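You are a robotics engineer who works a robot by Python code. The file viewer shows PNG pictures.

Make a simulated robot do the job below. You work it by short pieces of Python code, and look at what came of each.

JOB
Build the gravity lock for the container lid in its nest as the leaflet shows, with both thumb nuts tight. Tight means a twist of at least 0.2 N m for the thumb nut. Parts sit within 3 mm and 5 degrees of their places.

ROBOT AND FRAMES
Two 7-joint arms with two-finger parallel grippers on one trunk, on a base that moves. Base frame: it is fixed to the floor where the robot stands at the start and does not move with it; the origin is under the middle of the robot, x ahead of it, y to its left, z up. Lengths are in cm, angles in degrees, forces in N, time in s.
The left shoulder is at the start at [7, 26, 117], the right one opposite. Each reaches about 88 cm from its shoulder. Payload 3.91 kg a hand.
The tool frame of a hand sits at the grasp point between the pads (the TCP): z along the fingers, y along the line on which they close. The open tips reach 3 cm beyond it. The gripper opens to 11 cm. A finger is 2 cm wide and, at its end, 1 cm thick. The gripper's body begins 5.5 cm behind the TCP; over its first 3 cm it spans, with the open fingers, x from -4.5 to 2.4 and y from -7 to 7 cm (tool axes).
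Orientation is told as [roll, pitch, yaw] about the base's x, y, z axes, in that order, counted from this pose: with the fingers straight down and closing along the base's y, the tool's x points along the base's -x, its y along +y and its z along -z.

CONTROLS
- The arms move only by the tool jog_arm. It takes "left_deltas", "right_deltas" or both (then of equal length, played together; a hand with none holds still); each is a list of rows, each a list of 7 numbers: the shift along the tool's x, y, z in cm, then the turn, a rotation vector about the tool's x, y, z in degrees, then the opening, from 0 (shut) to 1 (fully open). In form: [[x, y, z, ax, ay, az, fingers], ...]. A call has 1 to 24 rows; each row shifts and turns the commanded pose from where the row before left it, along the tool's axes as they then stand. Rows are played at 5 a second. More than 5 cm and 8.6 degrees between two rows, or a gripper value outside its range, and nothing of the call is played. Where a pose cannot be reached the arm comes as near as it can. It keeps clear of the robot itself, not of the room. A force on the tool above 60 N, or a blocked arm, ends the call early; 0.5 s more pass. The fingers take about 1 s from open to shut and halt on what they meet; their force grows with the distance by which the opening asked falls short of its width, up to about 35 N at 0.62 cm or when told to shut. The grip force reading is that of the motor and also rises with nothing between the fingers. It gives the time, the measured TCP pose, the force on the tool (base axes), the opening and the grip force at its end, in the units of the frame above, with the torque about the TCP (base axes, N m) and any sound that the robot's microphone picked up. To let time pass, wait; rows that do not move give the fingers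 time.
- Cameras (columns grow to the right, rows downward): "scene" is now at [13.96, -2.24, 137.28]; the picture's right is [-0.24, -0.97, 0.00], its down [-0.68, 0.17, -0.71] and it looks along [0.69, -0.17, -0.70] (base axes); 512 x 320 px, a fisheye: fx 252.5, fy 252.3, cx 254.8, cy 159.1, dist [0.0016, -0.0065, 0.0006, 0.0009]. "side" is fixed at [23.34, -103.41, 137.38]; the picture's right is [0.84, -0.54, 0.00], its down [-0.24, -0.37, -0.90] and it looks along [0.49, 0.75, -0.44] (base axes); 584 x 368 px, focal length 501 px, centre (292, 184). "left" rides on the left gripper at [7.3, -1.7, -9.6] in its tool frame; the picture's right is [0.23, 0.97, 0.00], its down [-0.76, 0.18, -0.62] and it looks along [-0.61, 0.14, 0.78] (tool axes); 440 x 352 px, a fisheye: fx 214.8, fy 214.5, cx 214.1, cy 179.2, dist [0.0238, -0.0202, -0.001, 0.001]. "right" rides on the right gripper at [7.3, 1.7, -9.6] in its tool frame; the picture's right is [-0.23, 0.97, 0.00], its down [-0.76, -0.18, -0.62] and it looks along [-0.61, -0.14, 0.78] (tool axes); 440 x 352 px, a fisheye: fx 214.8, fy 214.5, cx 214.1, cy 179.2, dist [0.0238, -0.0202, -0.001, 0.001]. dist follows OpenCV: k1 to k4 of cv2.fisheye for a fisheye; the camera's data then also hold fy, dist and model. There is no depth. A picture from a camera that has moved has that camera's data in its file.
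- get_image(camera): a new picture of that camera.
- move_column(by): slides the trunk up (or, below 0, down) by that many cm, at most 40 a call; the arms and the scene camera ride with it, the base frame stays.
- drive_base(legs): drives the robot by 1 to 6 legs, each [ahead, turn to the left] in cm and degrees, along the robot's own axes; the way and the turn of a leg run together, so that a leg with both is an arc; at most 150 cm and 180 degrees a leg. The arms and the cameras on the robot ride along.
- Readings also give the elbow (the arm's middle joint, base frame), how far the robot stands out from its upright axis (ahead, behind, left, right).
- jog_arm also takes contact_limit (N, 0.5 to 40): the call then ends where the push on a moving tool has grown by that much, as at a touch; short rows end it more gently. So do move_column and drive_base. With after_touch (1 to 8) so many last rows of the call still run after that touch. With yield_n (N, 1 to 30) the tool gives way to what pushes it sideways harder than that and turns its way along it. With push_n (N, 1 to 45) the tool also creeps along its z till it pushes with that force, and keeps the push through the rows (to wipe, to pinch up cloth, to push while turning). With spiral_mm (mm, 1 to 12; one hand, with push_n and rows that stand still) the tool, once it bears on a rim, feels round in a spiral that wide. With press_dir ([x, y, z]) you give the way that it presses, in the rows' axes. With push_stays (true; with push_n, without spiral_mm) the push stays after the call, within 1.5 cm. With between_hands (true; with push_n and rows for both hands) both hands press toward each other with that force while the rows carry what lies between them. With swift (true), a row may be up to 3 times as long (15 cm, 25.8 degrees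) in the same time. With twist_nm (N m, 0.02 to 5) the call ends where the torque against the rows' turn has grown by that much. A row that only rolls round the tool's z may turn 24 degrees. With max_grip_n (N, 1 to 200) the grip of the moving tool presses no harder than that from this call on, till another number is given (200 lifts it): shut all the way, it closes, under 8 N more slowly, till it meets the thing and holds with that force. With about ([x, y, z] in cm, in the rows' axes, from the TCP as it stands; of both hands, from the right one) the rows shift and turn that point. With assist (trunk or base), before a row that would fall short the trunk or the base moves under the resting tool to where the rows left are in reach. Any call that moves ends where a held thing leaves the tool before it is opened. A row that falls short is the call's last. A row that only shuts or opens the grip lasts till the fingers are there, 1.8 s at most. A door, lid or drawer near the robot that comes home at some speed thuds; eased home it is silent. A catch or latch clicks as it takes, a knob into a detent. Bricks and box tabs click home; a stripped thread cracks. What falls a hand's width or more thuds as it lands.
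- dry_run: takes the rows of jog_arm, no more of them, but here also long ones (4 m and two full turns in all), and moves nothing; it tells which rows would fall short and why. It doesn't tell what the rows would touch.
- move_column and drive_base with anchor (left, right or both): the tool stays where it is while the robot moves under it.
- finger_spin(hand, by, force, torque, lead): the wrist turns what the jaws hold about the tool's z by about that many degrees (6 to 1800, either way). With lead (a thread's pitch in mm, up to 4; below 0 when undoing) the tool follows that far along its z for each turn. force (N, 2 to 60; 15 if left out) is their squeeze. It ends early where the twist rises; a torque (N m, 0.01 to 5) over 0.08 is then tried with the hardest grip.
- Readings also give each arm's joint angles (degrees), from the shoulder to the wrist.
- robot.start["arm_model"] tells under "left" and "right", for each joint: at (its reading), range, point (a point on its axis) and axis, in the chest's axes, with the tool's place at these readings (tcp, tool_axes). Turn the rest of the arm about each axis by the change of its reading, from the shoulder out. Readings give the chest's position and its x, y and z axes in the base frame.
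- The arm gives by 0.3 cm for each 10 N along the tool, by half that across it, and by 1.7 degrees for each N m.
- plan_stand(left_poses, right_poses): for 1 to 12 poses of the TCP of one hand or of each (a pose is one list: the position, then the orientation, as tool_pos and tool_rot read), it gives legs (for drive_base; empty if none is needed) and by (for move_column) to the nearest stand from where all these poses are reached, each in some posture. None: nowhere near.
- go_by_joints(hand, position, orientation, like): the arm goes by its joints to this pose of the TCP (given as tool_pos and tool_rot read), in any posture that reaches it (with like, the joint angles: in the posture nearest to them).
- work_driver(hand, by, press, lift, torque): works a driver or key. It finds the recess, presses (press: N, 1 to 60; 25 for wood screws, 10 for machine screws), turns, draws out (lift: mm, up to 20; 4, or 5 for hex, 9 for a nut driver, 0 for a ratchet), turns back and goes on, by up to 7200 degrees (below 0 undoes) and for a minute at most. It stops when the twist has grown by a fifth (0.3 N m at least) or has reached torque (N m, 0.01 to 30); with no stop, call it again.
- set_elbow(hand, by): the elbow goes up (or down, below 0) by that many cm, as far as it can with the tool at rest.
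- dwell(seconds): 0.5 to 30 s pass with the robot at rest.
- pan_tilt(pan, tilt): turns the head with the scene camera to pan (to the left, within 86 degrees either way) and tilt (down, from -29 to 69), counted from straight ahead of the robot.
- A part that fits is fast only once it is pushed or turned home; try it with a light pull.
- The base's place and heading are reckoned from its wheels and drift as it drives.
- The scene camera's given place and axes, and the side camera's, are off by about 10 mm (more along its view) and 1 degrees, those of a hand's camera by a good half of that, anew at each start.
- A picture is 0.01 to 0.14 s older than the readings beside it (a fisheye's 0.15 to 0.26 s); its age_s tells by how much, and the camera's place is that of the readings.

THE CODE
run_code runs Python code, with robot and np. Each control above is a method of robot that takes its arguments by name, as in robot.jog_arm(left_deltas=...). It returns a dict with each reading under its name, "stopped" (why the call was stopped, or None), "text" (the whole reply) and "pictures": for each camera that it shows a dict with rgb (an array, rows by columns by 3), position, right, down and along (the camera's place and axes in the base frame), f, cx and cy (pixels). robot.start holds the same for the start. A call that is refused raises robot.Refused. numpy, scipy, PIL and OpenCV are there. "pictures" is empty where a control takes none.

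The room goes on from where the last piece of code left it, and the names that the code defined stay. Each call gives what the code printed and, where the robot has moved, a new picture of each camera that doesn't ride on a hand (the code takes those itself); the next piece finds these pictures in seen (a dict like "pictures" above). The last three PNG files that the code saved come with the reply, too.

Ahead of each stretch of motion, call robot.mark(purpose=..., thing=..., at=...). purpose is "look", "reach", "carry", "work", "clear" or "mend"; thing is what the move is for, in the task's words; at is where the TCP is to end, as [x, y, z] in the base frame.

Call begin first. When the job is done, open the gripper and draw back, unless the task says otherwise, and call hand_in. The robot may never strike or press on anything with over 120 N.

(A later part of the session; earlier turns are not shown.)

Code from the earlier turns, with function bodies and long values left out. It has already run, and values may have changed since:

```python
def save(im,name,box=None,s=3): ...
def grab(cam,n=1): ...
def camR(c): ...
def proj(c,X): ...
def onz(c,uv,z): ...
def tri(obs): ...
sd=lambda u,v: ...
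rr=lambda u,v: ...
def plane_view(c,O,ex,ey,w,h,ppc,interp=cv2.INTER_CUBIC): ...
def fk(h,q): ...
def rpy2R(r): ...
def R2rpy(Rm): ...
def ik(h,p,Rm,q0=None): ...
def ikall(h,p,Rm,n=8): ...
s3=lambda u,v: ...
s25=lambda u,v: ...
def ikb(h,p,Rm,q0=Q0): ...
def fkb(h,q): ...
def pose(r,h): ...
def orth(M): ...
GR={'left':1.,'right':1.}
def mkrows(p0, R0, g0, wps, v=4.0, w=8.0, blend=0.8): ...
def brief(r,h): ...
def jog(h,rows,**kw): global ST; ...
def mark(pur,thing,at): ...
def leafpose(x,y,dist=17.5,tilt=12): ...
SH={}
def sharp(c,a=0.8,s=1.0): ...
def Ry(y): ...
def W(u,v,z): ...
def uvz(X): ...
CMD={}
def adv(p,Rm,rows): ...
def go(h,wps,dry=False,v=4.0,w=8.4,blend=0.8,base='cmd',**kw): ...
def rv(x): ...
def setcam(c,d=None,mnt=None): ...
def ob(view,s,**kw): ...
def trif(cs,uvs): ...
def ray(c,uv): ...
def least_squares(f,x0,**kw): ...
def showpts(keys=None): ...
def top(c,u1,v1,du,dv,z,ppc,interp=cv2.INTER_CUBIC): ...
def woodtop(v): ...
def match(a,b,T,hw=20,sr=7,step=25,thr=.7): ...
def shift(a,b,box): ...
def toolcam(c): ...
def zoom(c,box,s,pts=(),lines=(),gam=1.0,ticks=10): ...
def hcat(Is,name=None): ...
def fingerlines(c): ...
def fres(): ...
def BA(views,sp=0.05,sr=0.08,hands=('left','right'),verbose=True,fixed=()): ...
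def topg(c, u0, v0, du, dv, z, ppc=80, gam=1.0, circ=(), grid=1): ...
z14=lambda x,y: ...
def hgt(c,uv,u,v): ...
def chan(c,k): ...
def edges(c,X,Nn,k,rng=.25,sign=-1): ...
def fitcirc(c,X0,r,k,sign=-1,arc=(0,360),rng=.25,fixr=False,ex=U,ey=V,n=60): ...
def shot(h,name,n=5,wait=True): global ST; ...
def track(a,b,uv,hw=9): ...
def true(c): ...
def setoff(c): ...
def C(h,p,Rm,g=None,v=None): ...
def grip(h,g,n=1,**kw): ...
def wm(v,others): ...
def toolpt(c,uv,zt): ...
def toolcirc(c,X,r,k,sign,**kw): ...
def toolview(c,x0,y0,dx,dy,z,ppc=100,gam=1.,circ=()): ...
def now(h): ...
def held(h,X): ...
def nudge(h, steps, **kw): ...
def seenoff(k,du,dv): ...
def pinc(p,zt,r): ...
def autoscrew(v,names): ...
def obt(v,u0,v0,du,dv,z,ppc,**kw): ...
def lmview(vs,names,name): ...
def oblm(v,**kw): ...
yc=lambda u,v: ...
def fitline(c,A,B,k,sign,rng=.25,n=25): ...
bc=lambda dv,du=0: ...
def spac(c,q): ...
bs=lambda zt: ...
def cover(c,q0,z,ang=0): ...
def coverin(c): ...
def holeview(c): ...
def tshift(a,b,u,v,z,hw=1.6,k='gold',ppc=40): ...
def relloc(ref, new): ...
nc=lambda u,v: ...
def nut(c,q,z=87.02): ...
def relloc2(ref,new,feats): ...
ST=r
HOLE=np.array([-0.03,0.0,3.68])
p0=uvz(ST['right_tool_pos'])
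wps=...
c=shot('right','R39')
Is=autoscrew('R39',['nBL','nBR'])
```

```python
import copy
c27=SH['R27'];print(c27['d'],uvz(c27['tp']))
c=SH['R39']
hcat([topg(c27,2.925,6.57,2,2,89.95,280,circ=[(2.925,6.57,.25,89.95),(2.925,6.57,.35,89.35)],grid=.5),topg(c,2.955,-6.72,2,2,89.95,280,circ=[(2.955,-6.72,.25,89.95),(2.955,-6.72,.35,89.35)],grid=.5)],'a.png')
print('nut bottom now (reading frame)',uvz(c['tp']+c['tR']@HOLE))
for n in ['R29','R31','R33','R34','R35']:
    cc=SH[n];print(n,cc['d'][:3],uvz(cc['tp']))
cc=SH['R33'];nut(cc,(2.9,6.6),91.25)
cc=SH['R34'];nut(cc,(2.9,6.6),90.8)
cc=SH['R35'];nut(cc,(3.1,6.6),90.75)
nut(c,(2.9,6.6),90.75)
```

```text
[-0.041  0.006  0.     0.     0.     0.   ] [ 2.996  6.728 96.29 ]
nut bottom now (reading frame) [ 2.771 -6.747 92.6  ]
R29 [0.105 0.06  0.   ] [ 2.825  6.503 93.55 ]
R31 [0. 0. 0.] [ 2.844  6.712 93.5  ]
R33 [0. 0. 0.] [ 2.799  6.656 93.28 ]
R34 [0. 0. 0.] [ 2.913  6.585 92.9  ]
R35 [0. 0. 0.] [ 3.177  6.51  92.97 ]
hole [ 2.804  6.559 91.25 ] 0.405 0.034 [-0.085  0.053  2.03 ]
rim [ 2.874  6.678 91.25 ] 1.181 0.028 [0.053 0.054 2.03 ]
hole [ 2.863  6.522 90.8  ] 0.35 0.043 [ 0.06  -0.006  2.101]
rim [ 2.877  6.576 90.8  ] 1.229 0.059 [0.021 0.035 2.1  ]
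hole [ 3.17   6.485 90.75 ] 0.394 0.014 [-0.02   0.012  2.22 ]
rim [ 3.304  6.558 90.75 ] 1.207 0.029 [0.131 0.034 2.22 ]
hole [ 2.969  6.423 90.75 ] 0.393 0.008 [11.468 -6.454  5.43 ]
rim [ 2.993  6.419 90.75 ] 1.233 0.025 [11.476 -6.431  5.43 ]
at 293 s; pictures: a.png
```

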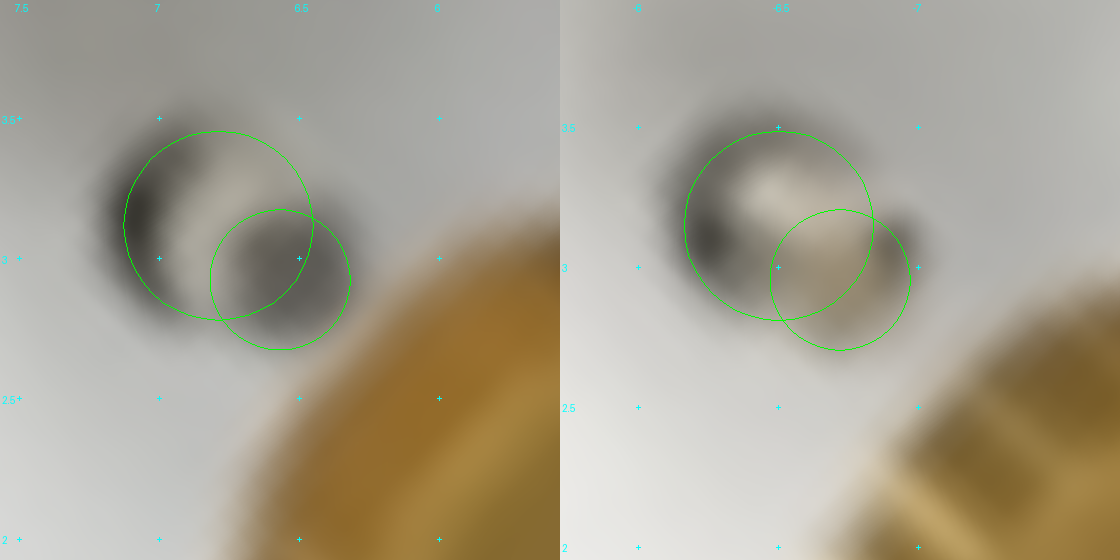

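```python
nudge('right',[(0.06,0.01,-0.5),(0.08,0.02,-1.1),(0.03,0,-0.5)])
c=shot('right','R40')
FR=[((6.8,-11.1,86.3),1.1),((4.9,-8.2,87.0),1.1),((9.5,-9.0,85.0),2.0)]
o=relloc2('R39','R40',FR);print(o)
Is=autoscrew('R40',['nBR'])
print('nut bottom (reading frame)',uvz(c['tp']+c['tR']@HOLE))
nut(c,(2.95,6.45),90.75)
save(c,'b.png',(0,0,440,352),2)
s=grab('side',5); sc=grab('scene',5)
hcat([zoom(s,(265,180,305,215),16),zoom(sc,(270,135,305,165),16)],'a.png')
```

```text
t 294.1 right pos [68.52, -30.18, 94.13] rot [0.0, -0.5, -115.0] F [-0.1, 0.4, -0.8] T [0.01, 0.01, 0.01] w 2.43 gf 34.8 q [109.8, 8.1, -114.4, 97.0, -66.8, 17.2, -60.2] chest z 116.96 stopped: None
    right joints allow a turn about the tool's z of : [230.0, -120.0]
   tcp [ 3.223 -6.553 94.13 ] meas-cmd [ 0.036  0.071 -0.07 ]
   rest right [ 3.114 -6.582 94.16 ] [0.0, -0.5, -114.8] F [-0.11, 0.49, -0.23] T [0.02, 0.01, 0.02] w 2.43
[[0.03099999949336052, 0.03400000184774399], [0.06199999898672104, 0.07000000029802322], [0.02500000037252903, 0.0729999989271164]]
[0.031 0.07 ]
R40 nBR [-0.011 -0.105] 0.34 0.017
nut bottom (reading frame) [ 3.083 -6.636 90.48 ]
hole [ 2.992  6.53  90.75 ] 0.398 0.008 [11.301 -6.702  3.312]
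rim [ 3.006  6.529 90.75 ] 1.236 0.024 [11.307 -6.689  3.311]
at 295 s; pictures: scene, side, b.png, a.png
```

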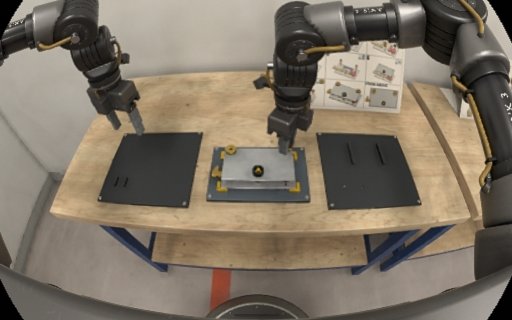

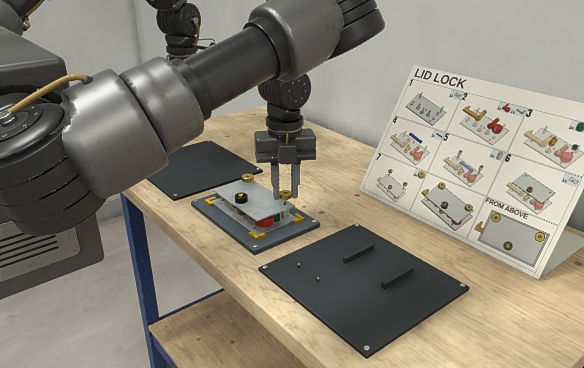

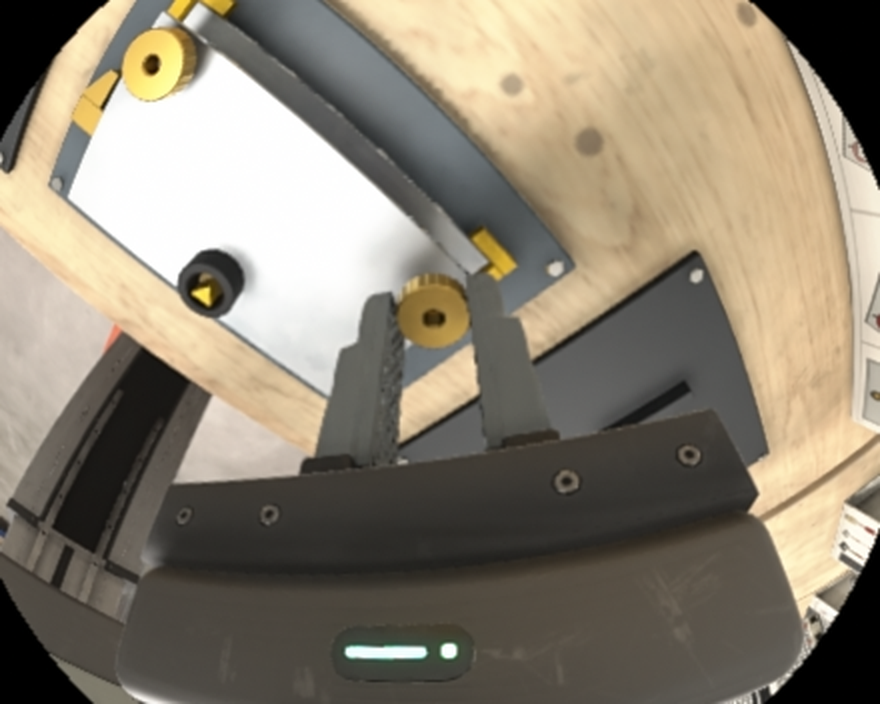

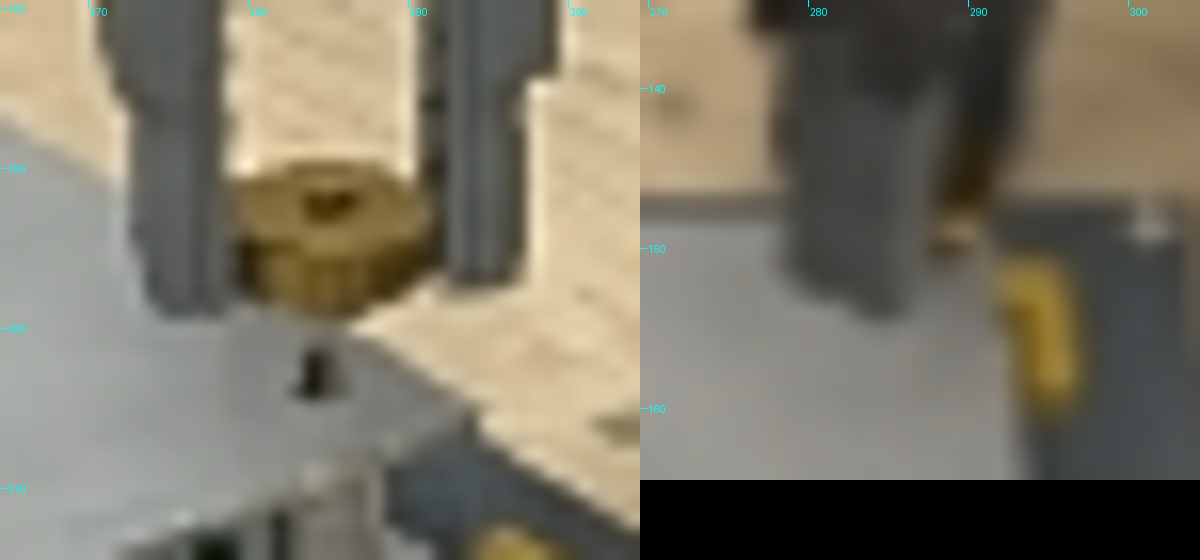

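```python
r=nudge('right',[(-0.05,-0.01,-0.15),(-0.02,0,-0.15)]+[(0,0,-0.1)]*5,contact_limit=3)
c=shot('right','R41')
X,r_,e=toolcirc(c,[0.0,0,2.3],.4,'lum',1);print('hole',X,r_,e)
o=relloc2('R39','R41',FR);print(o)
print('nut bottom (reading frame)',uvz(c['tp']+c['tR']@HOLE))
s=grab('side',5)
hcat([toolview(c,0,0,5,5,2.3,100,gam=.7,circ=[(0,0,1.28,2.3),(0,0,.3,2.3)]),zoom(s,(265,180,305,215),16)],'a.png')
```

```text
t 296.5 right pos [68.36, -30.2, 93.36] rot [0.0, -0.4, -114.9] F [-0.5, -0.9, -0.3] T [-0.04, 0.0, -0.02] w 2.42 gf 34.9 q [109.7, 7.8, -115.6, 97.4, -65.3, 16.8, -59.7] chest z 116.93 stopped: stopped in row 7 (right hand): the force on the tool changed by as much as was asked; the commanded pose now lies on the row's line, as far along as the tool got
    right joints allow a turn about the tool's z of : [230.0, -120.0]
    stopped in row 7 (right hand) : the force on the tool changed by as much as was asked; the commanded pose now lies on the row's line, as far along as the tool got
   tcp [ 3.062 -6.558 93.36 ] meas-cmd [-0.055  0.068 -0.04 ]
   rest right [ 2.951 -6.607 93.36 ] [0.0, -0.4, -114.9] F [-0.35, -0.49, -0.38] T [-0.01, -0.01, 0.0] w 2.42
hole [-0.099 -0.003  2.3  ] 0.4135612592620152 0.025668580882383652
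[[-0.023000000044703484, 0.0689999982714653], [0.03200000151991844, 0.13300000131130219], [-0.05999999865889549, 0.08299999684095383]]
[-0.023  0.083]
nut bottom (reading frame) [ 2.923 -6.655 89.68 ]
at 297 s; pictures: scene, side, a.png
```

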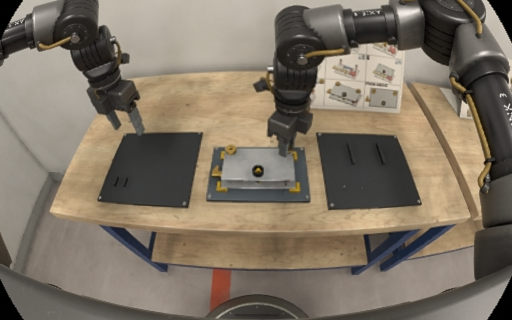

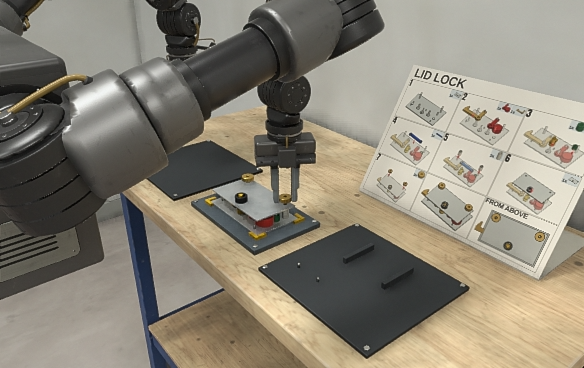

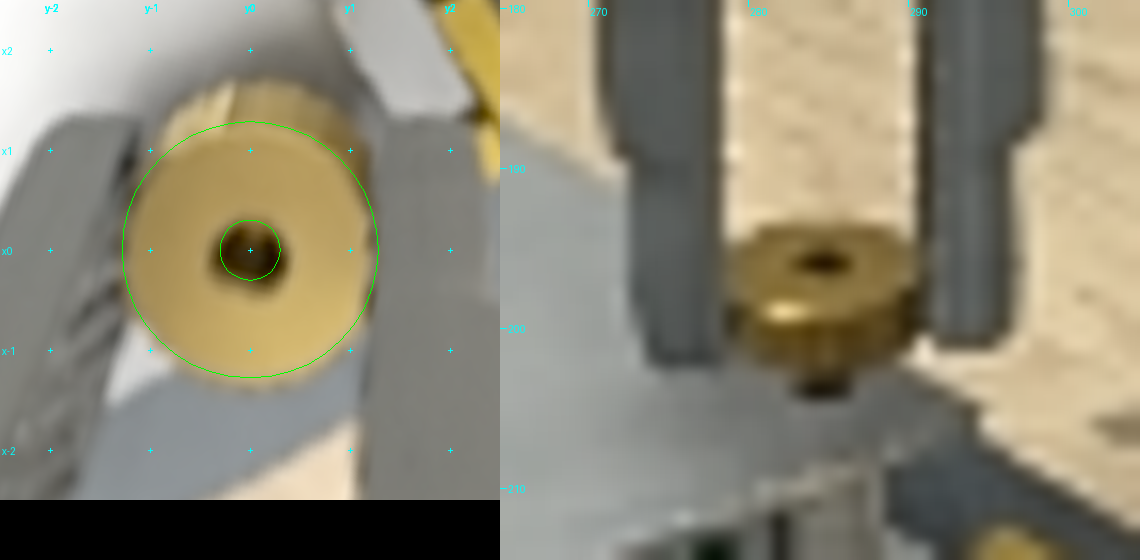

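```python
mark('work','second thumb nut',W(2.955,-6.65,92.9))
rows=[[0,0,0,0,0,22.,0.]]*8
r=jog('right',rows,push_n=3,twist_nm=0.3)
print(uvz(r['right_tool_pos']))
if not r['stopped']:
    CMD.pop('right',None)
    r=nudge('right',[(0,0,0.1),(0,0,0.1),(0,0,0),(0,0,0),(0,0,0)])
c=shot('right','R42',wait=False)
X,r_,e=toolcirc(c,[0.0,0,2.3],.4,'lum',1);print('hole',X,r_,e)
s=grab('side',5)
hcat([toolview(c,0,0,5,5,2.3,100,gam=.7,circ=[(0,0,1.28,2.3),(0,0,.3,2.3)]),zoom(s,(265,180,305,215),16)],'a.png')
```

```text
t 299.1 right pos [68.34, -30.25, 93.31] rot [0.1, 0.1, 69.0] F [-0.5, 0.6, 3.2] T [-0.01, 0.0, 0.01] w 2.31 gf 35.1 q [97.9, 10.9, -96.2, 94.3, -84.9, 7.5, 111.0] chest z 116.94 stopped: None
    right joints allow a turn about the tool's z of : [60.0, -300.0]
[ 2.927 -6.655 93.31 ]
t 300.2 right pos [68.34, -30.25, 93.31] rot [0.0, 0.1, 69.3] F [-0.9, 1.0, -3.1] T [0.02, 0.01, -0.05] w 2.31 gf 35.3 q [100.3, 10.7, -100.0, 95.1, -81.2, 9.4, 111.7] chest z 116.93 stopped: None
    left_mean force : [0.01, 0.25, 0.2]
    right_mean force : [-0.48, 0.02, -1.88]
    right joints allow a turn about the tool's z of : [60.0, -300.0]
   tcp [ 3.037 -6.605 93.31 ] meas-cmd [ 0.   0.  -0.2]
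hole [-0.072 -0.003  2.3  ] 0.35807035010470345 0.030352245788238478
at 300 s; pictures: scene, side, a.png
```

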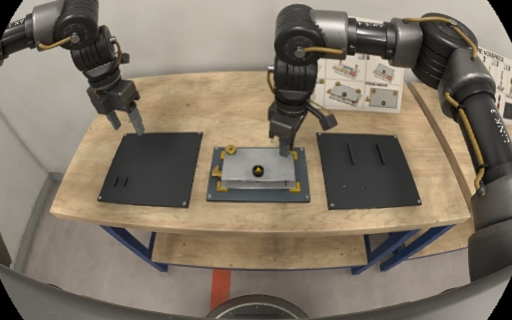

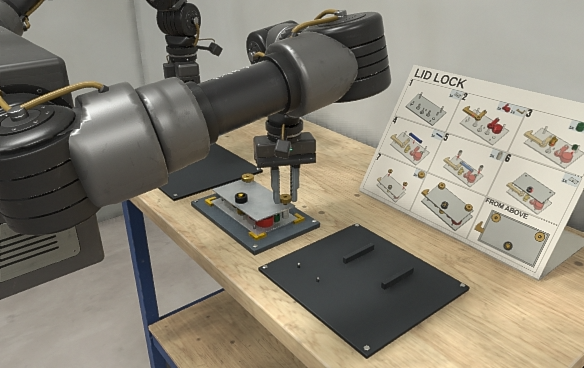

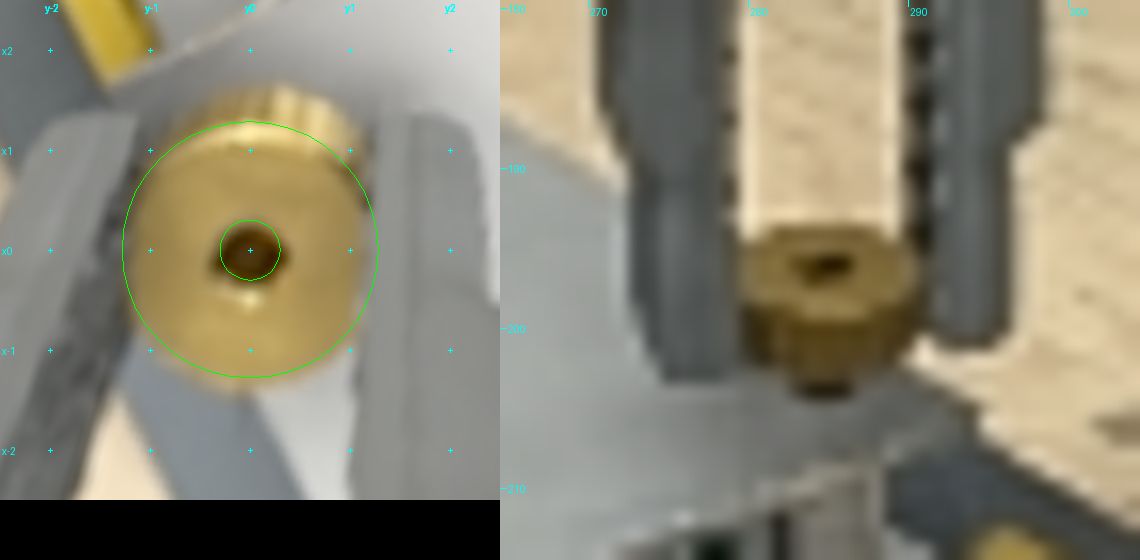

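```python
r=robot.finger_spin(hand='right',by=1800,force=15,torque=0.33,lead=0.8)
ST=r;CMD.pop('right',None);GR['right']=r['right_grip_width']/11
print({k:v for k,v in ST.items() if k not in ('text','pictures') and not k.startswith('left')})
c=shot('right','R43',wait=False)
print(uvz(ST['right_tool_pos']))
s=grab('side',5)
hcat([toolview(c,0,0,5,5,2.2,100,gam=.7,circ=[(0,0,1.28,2.2),(0,0,.3,2.2)]),zoom(s,(205,160,305,235),8)],'a.png')
```

```text
{'stopped': None, 't': 358.6, 'right_tool_pos': [68.38, -30.02, 92.93], 'right_tool_rot': [0.2, -0.1, 28.1], 'right_force': [0.1, -0.3, 0.0], 'right_mean force': [-1.07, -0.17, 0.15], 'right_ft_torque': [-0.02, -0.03, 0.02], 'right_grip_width': 3.76, 'right_grasp_force': 0.1, 'right_joint angles': [98.6, 11.1, -97.7, 94.8, -83.0, 7.9, 152.3], 'right_elbow': [63.85, -53.37, 121.76], 'trunk travel left (down, up)': [-67.8, 26.2], 'robot x, y, heading': [16.54, -28.65, 7.1], 'stands out': [61.4, 28.4, 53.7, 36.3], 'chest position': [16.46, -28.53, 116.64], 'chest axes': [[0.993, 0.1179, -0.0003], [-0.1179, 0.993, -0.0002], [0.0003, 0.0003, 1.0]], 'head pan, tilt': [0.1, 52.0], 'fingers rolled': 1480.0, 'strokes': 9}
[ 2.988 -6.43  92.93 ]
at 359 s; pictures: scene, side, a.png
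```

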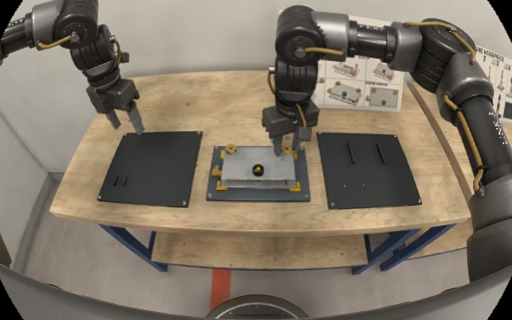

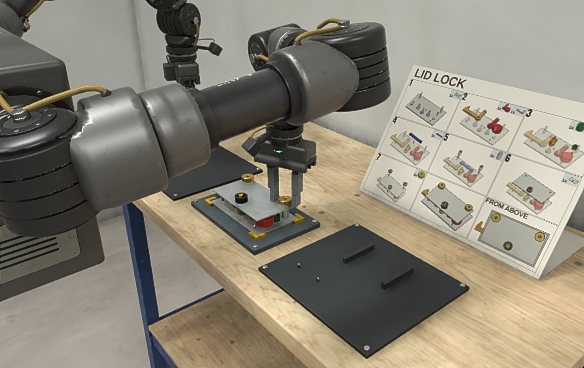

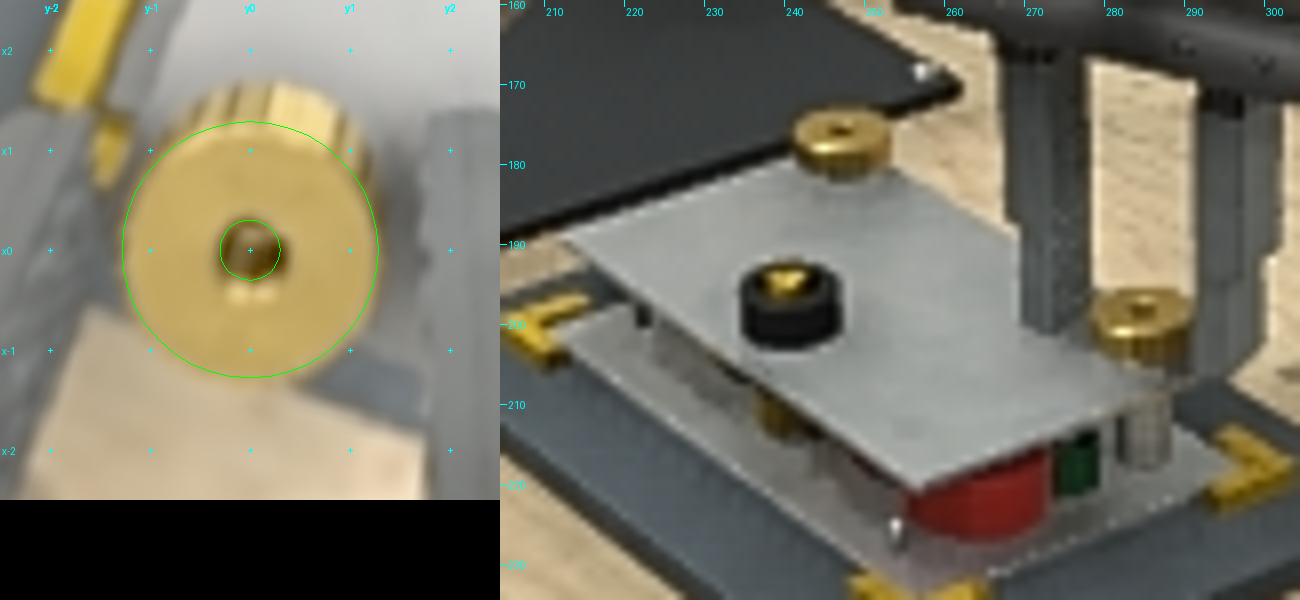

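```python
r=robot.finger_spin(hand='right',by=1080,force=15,torque=0.33,lead=0.8)
ST=r;CMD.pop('right',None);GR['right']=r['right_grip_width']/11
print({k:v for k,v in ST.items() if k not in ('text','pictures') and not k.startswith('left')})
c=shot('right','R44',wait=False)
print(uvz(ST['right_tool_pos']))
s=grab('side',5)
hcat([toolview(c,0,0,5,5,2.2,100,gam=.7,circ=[(0,0,1.28,2.2),(0,0,.3,2.2)]),zoom(s,(205,160,305,235),8)],'a.png')
save(c,'b.png',(0,0,440,352),2)
```

```text
{'stopped': 'the twist at the wrist rose to the torque asked for', 't': 392.2, 'right_tool_pos': [68.39, -30.24, 92.68], 'right_tool_rot': [0.2, -0.4, 165.0], 'right_force': [-0.6, -0.3, 1.2], 'right_mean force': [-0.42, -0.4, 0.54], 'right_ft_torque': [0.01, 0.03, -0.02], 'right_grip_width': 3.71, 'right_grasp_force': 0.1, 'right_joint angles': [99.9, 10.6, -100.2, 94.9, -80.9, 9.3, 15.7], 'right_elbow': [63.86, -53.33, 122.74], 'trunk travel left (down, up)': [-67.6, 26.4], 'robot x, y, heading': [16.54, -28.65, 7.1], 'stands out': [61.4, 28.4, 53.7, 36.2], 'chest position': [16.46, -28.54, 116.64], 'chest axes': [[0.993, 0.1178, -0.0003], [-0.1178, 0.993, -0.0001], [0.0003, 0.0002, 1.0]], 'head pan, tilt': [0.1, 52.0], 'fingers rolled': 460.0, 'strokes': 6}
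[ 2.977 -6.65  92.68 ]
at 392 s; pictures: scene, side, a.png, b.png
```

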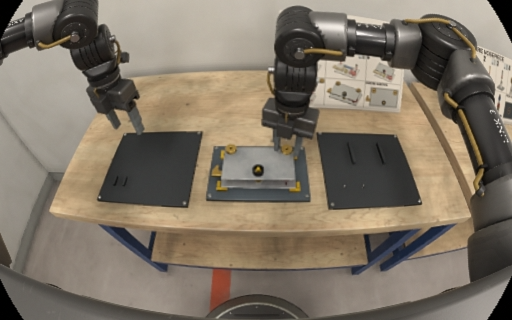

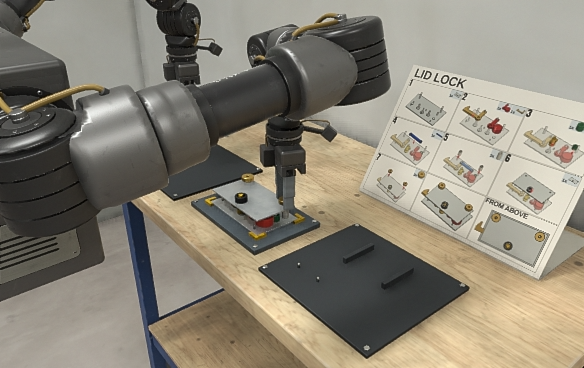

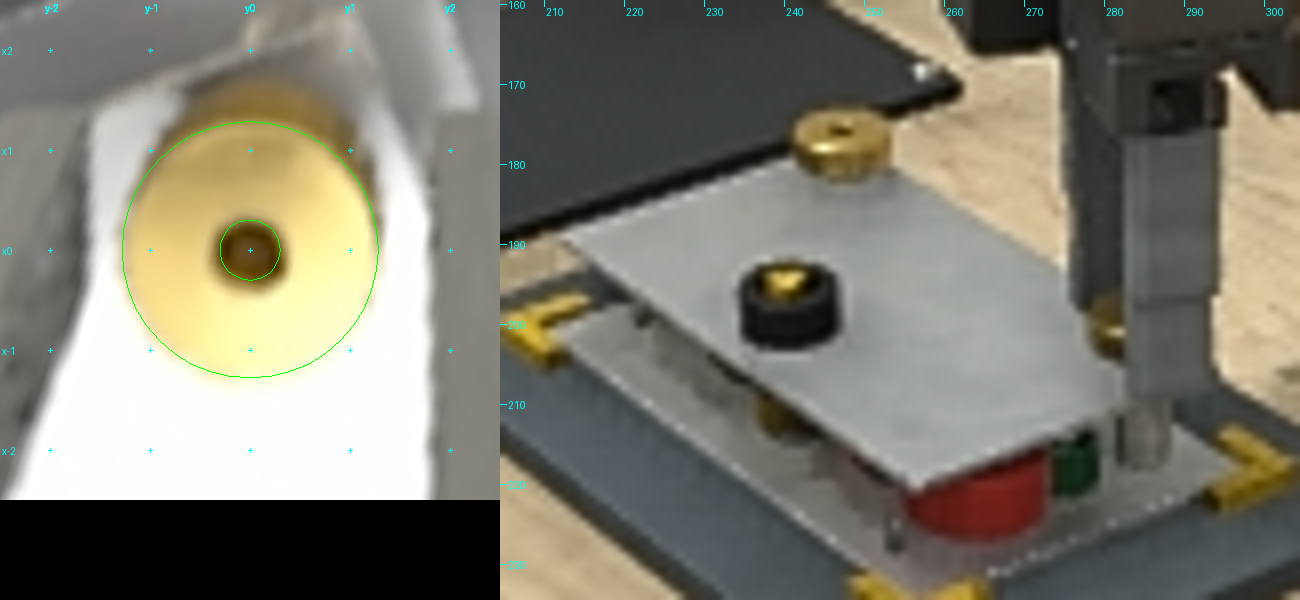

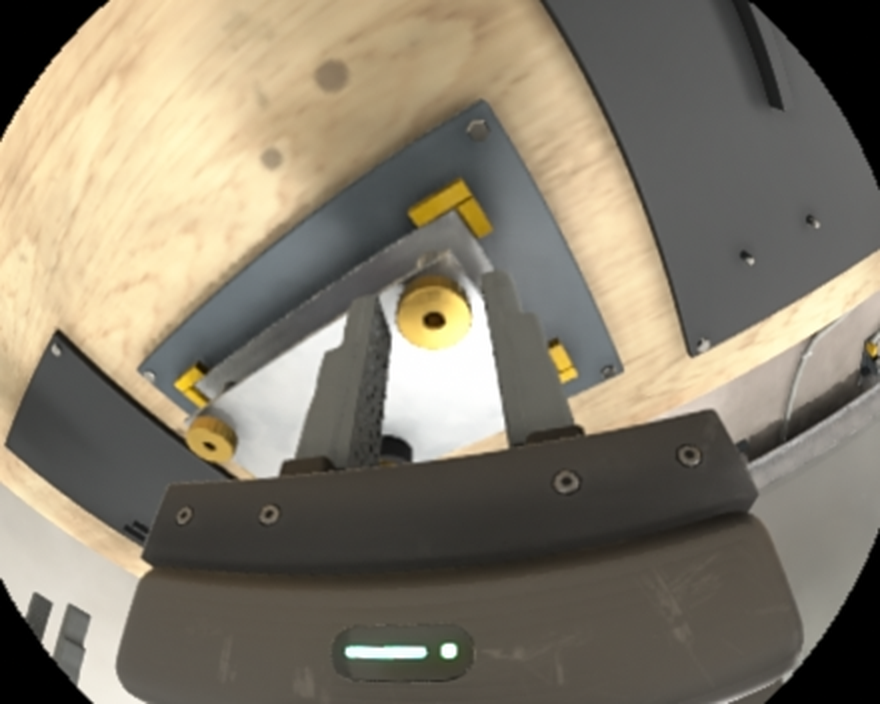

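```python
p0=uvz(ST['right_tool_pos'])
mark('clear','second thumb nut',W(0,-19,104))
wps=[(W(p0[0],p0[1],97),Ry(160),.45,2.0),(W(0,-19,104),Ry(160),.6,3.5)]
go('right',wps)
c=shot('right','R45')
s=grab('side',8); sc=grab('scene',8)
hcat([zoom(s,(190,160,325,255),7),zoom(sc,(200,135,320,205),7)],'a.png')
cl=grab('left',5)
hcat([zoom(c,(0,0,440,352),2,ticks=0),zoom(cl,(0,0,440,352),2,ticks=0)],'b.png')
hcat([zoom(s,(360,150,565,280),7,ticks=0)],'c.png')
```

```text
t 394.3 right pos [66.5, -42.88, 104.18] rot [-0.1, 0.1, 165.7] F [-0.6, 0.0, -0.2] T [-0.03, 0.0, 0.02] w 6.46 gf 0.0 q [125.5, 27.3, -115.3, 113.6, -70.2, 25.4, 15.0] chest z 116.72 stopped: None
    right joints allow a turn about the tool's z of : [150.0, -190.0]
   uvz [ -0.094 -19.056 104.18 ] meas-cmd [-0.088 -0.064  0.18 ] [ 0.072 -0.122  0.3  ]
   rest right [ -0.093 -19.046 104.17 ] [0.0, 0.1, 165.7] F [0.21, -0.09, -0.07] T [0.03, 0.01, 0.0] w 6.46
at 395 s; pictures: scene, side, a.png, b.png, c.png
```

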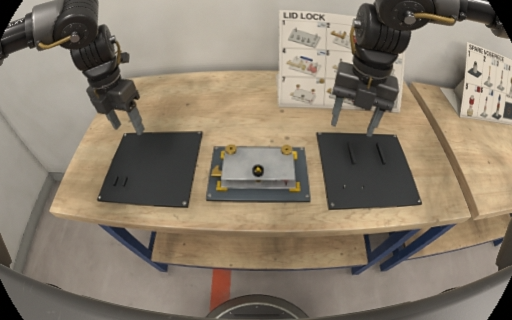

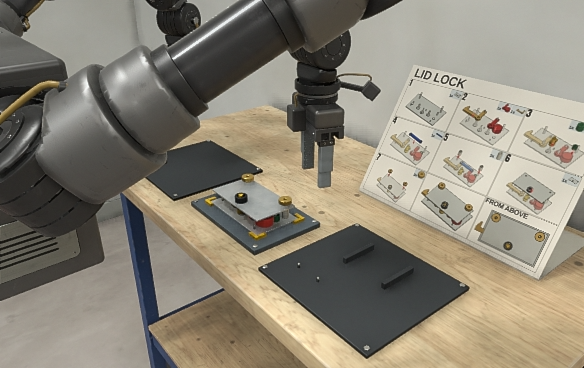

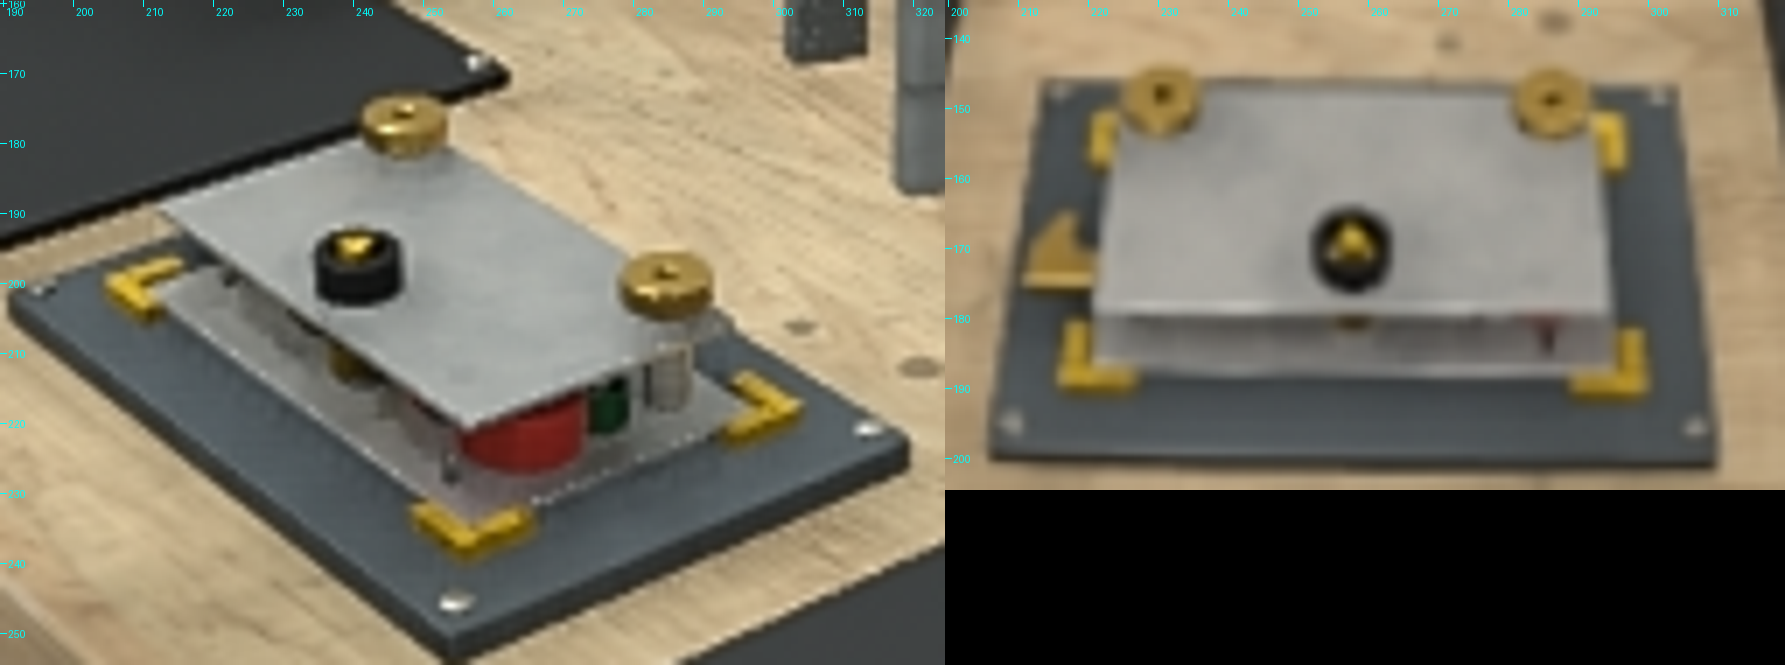

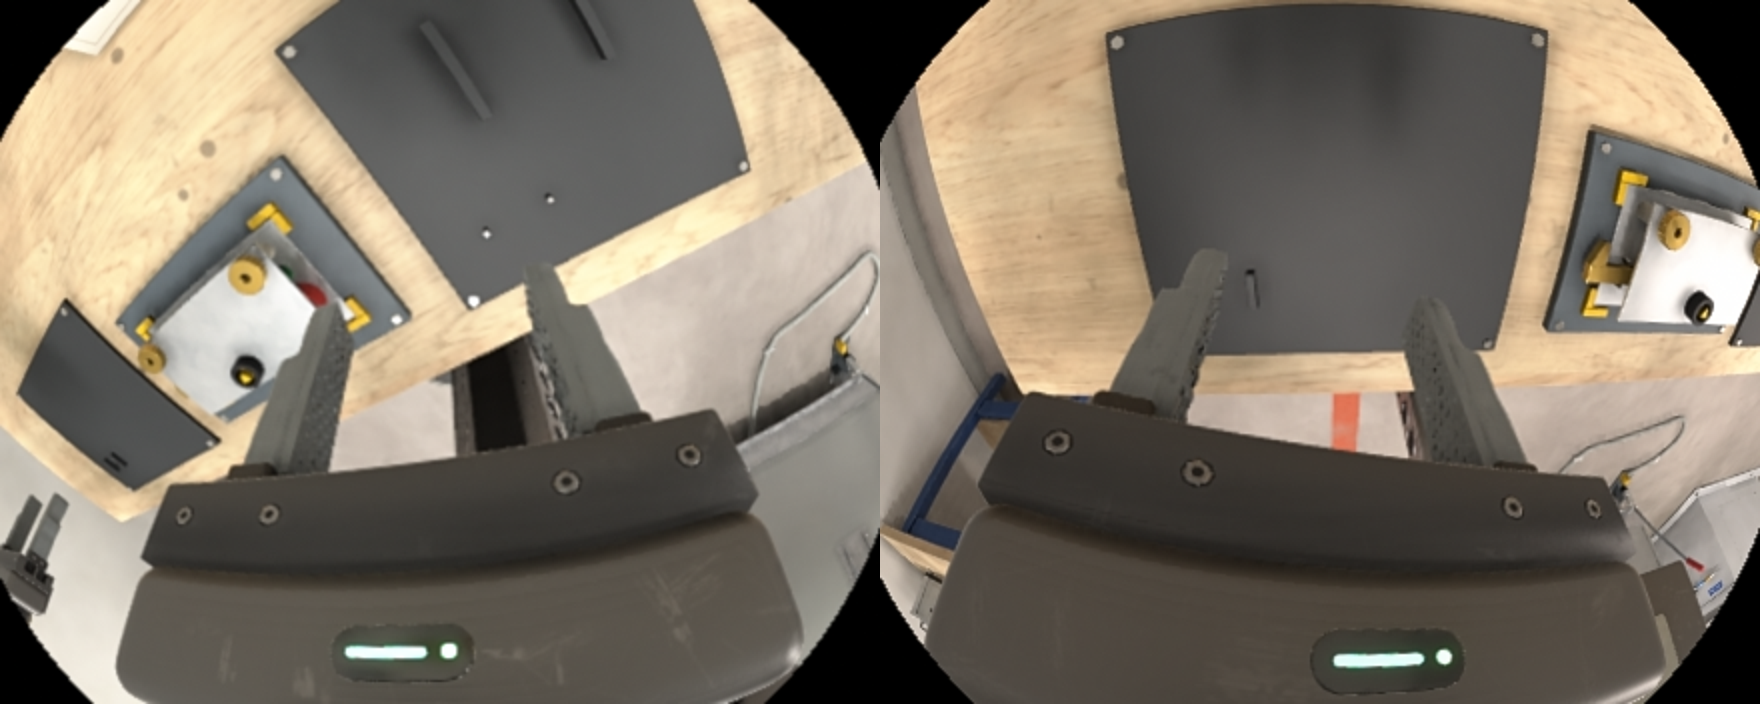

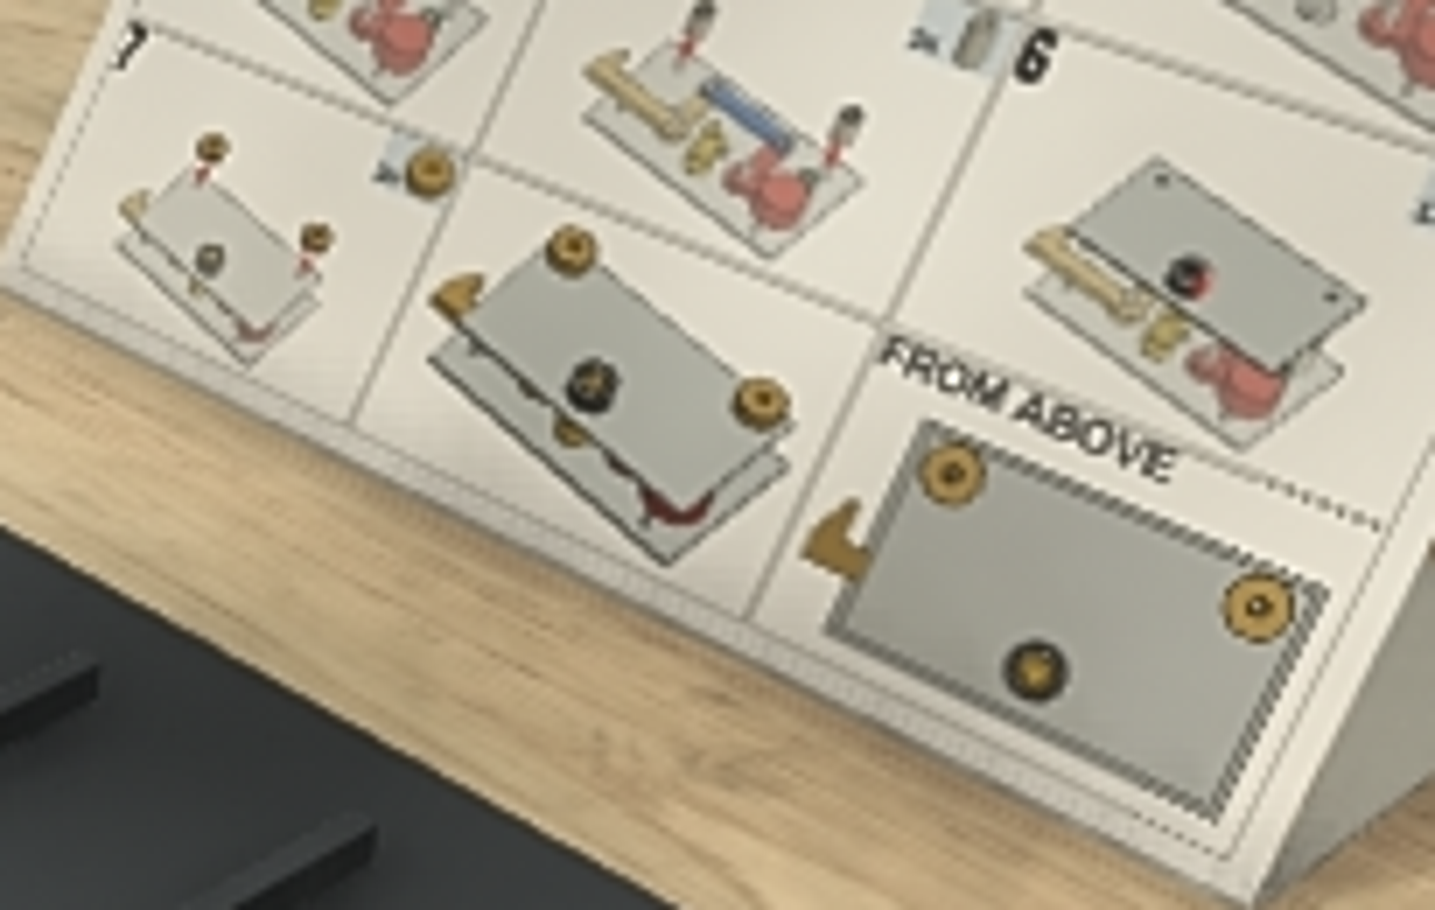

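```python
cl=shot('left','Lend',wait=False);cr=SH['R45']
for z in (90.45,90.75,91.05):
    out=[]
    for cc in (cl,cr):
        for q in ((2.95,6.55),(2.95,-6.65)):
            try:
                X,r_,e=fitcirc(cc,W(q[0],q[1],z),.38,'lum',1,rng=.35);out.append(uvz(X)[:2].round(2).tolist())
            except Exception as ex: out.append(None)
    print(z,out)
hcat([topg(cl,0,5,13,14,89.35,50,circ=[(2.925,6.57,1.28,90.75)]),topg(cr,0,0,13,20,89.35,50,circ=[(2.925,6.57,1.28,90.75),(2.955,-6.67,1.28,90.75)])],'a.png')
```

```text
90.45 [[2.85, 6.49], [3.06, -6.64], [2.88, 6.95], [2.92, -6.36]]
90.75 [[2.94, 6.84], [3.02, -6.63], [2.96, 6.59], [2.97, -6.58]]
91.05 [[2.75, 6.46], [3.18, -6.62], [2.95, 6.24], [3.02, -6.79]]
at 395 s; pictures: a.png
```

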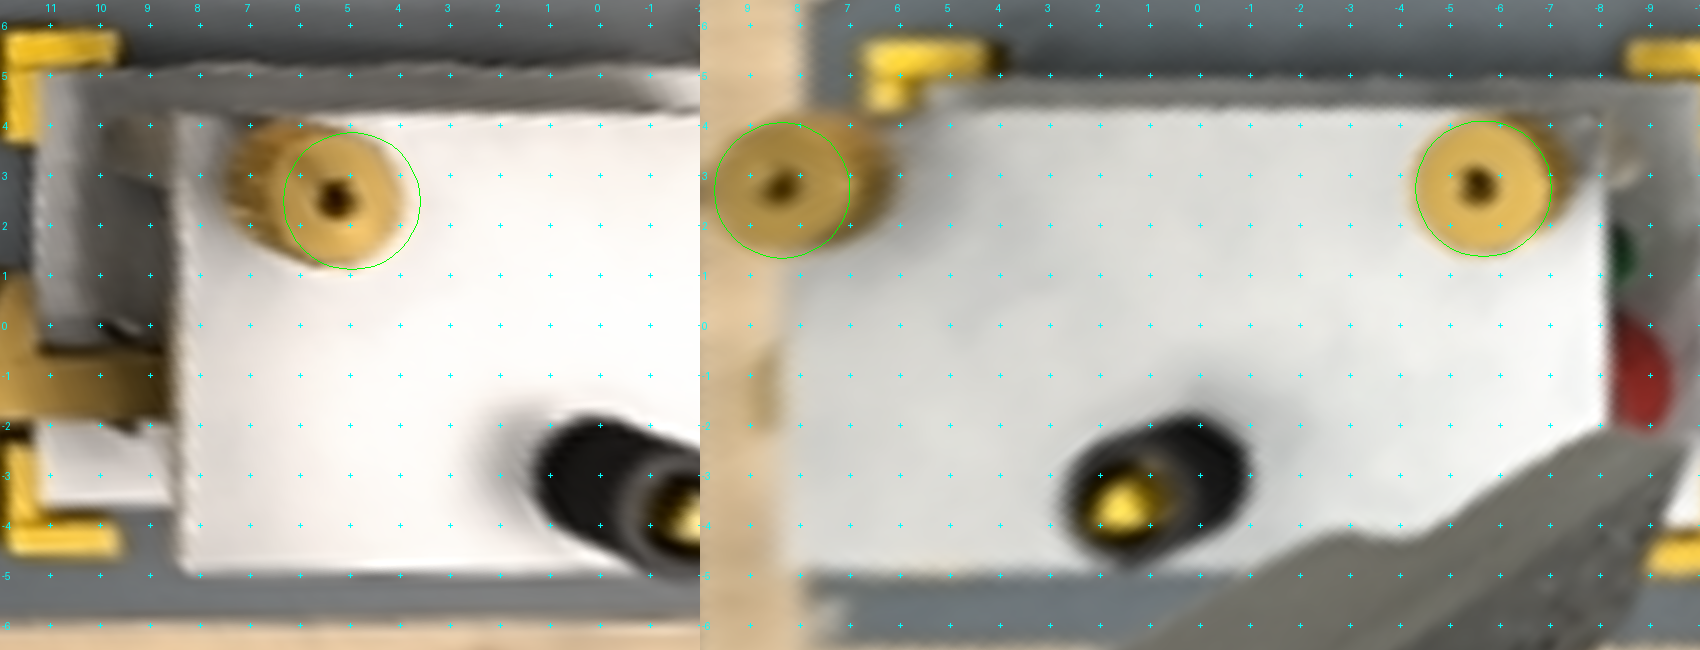

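Request:
hand_in()

```text
Handed in.
```

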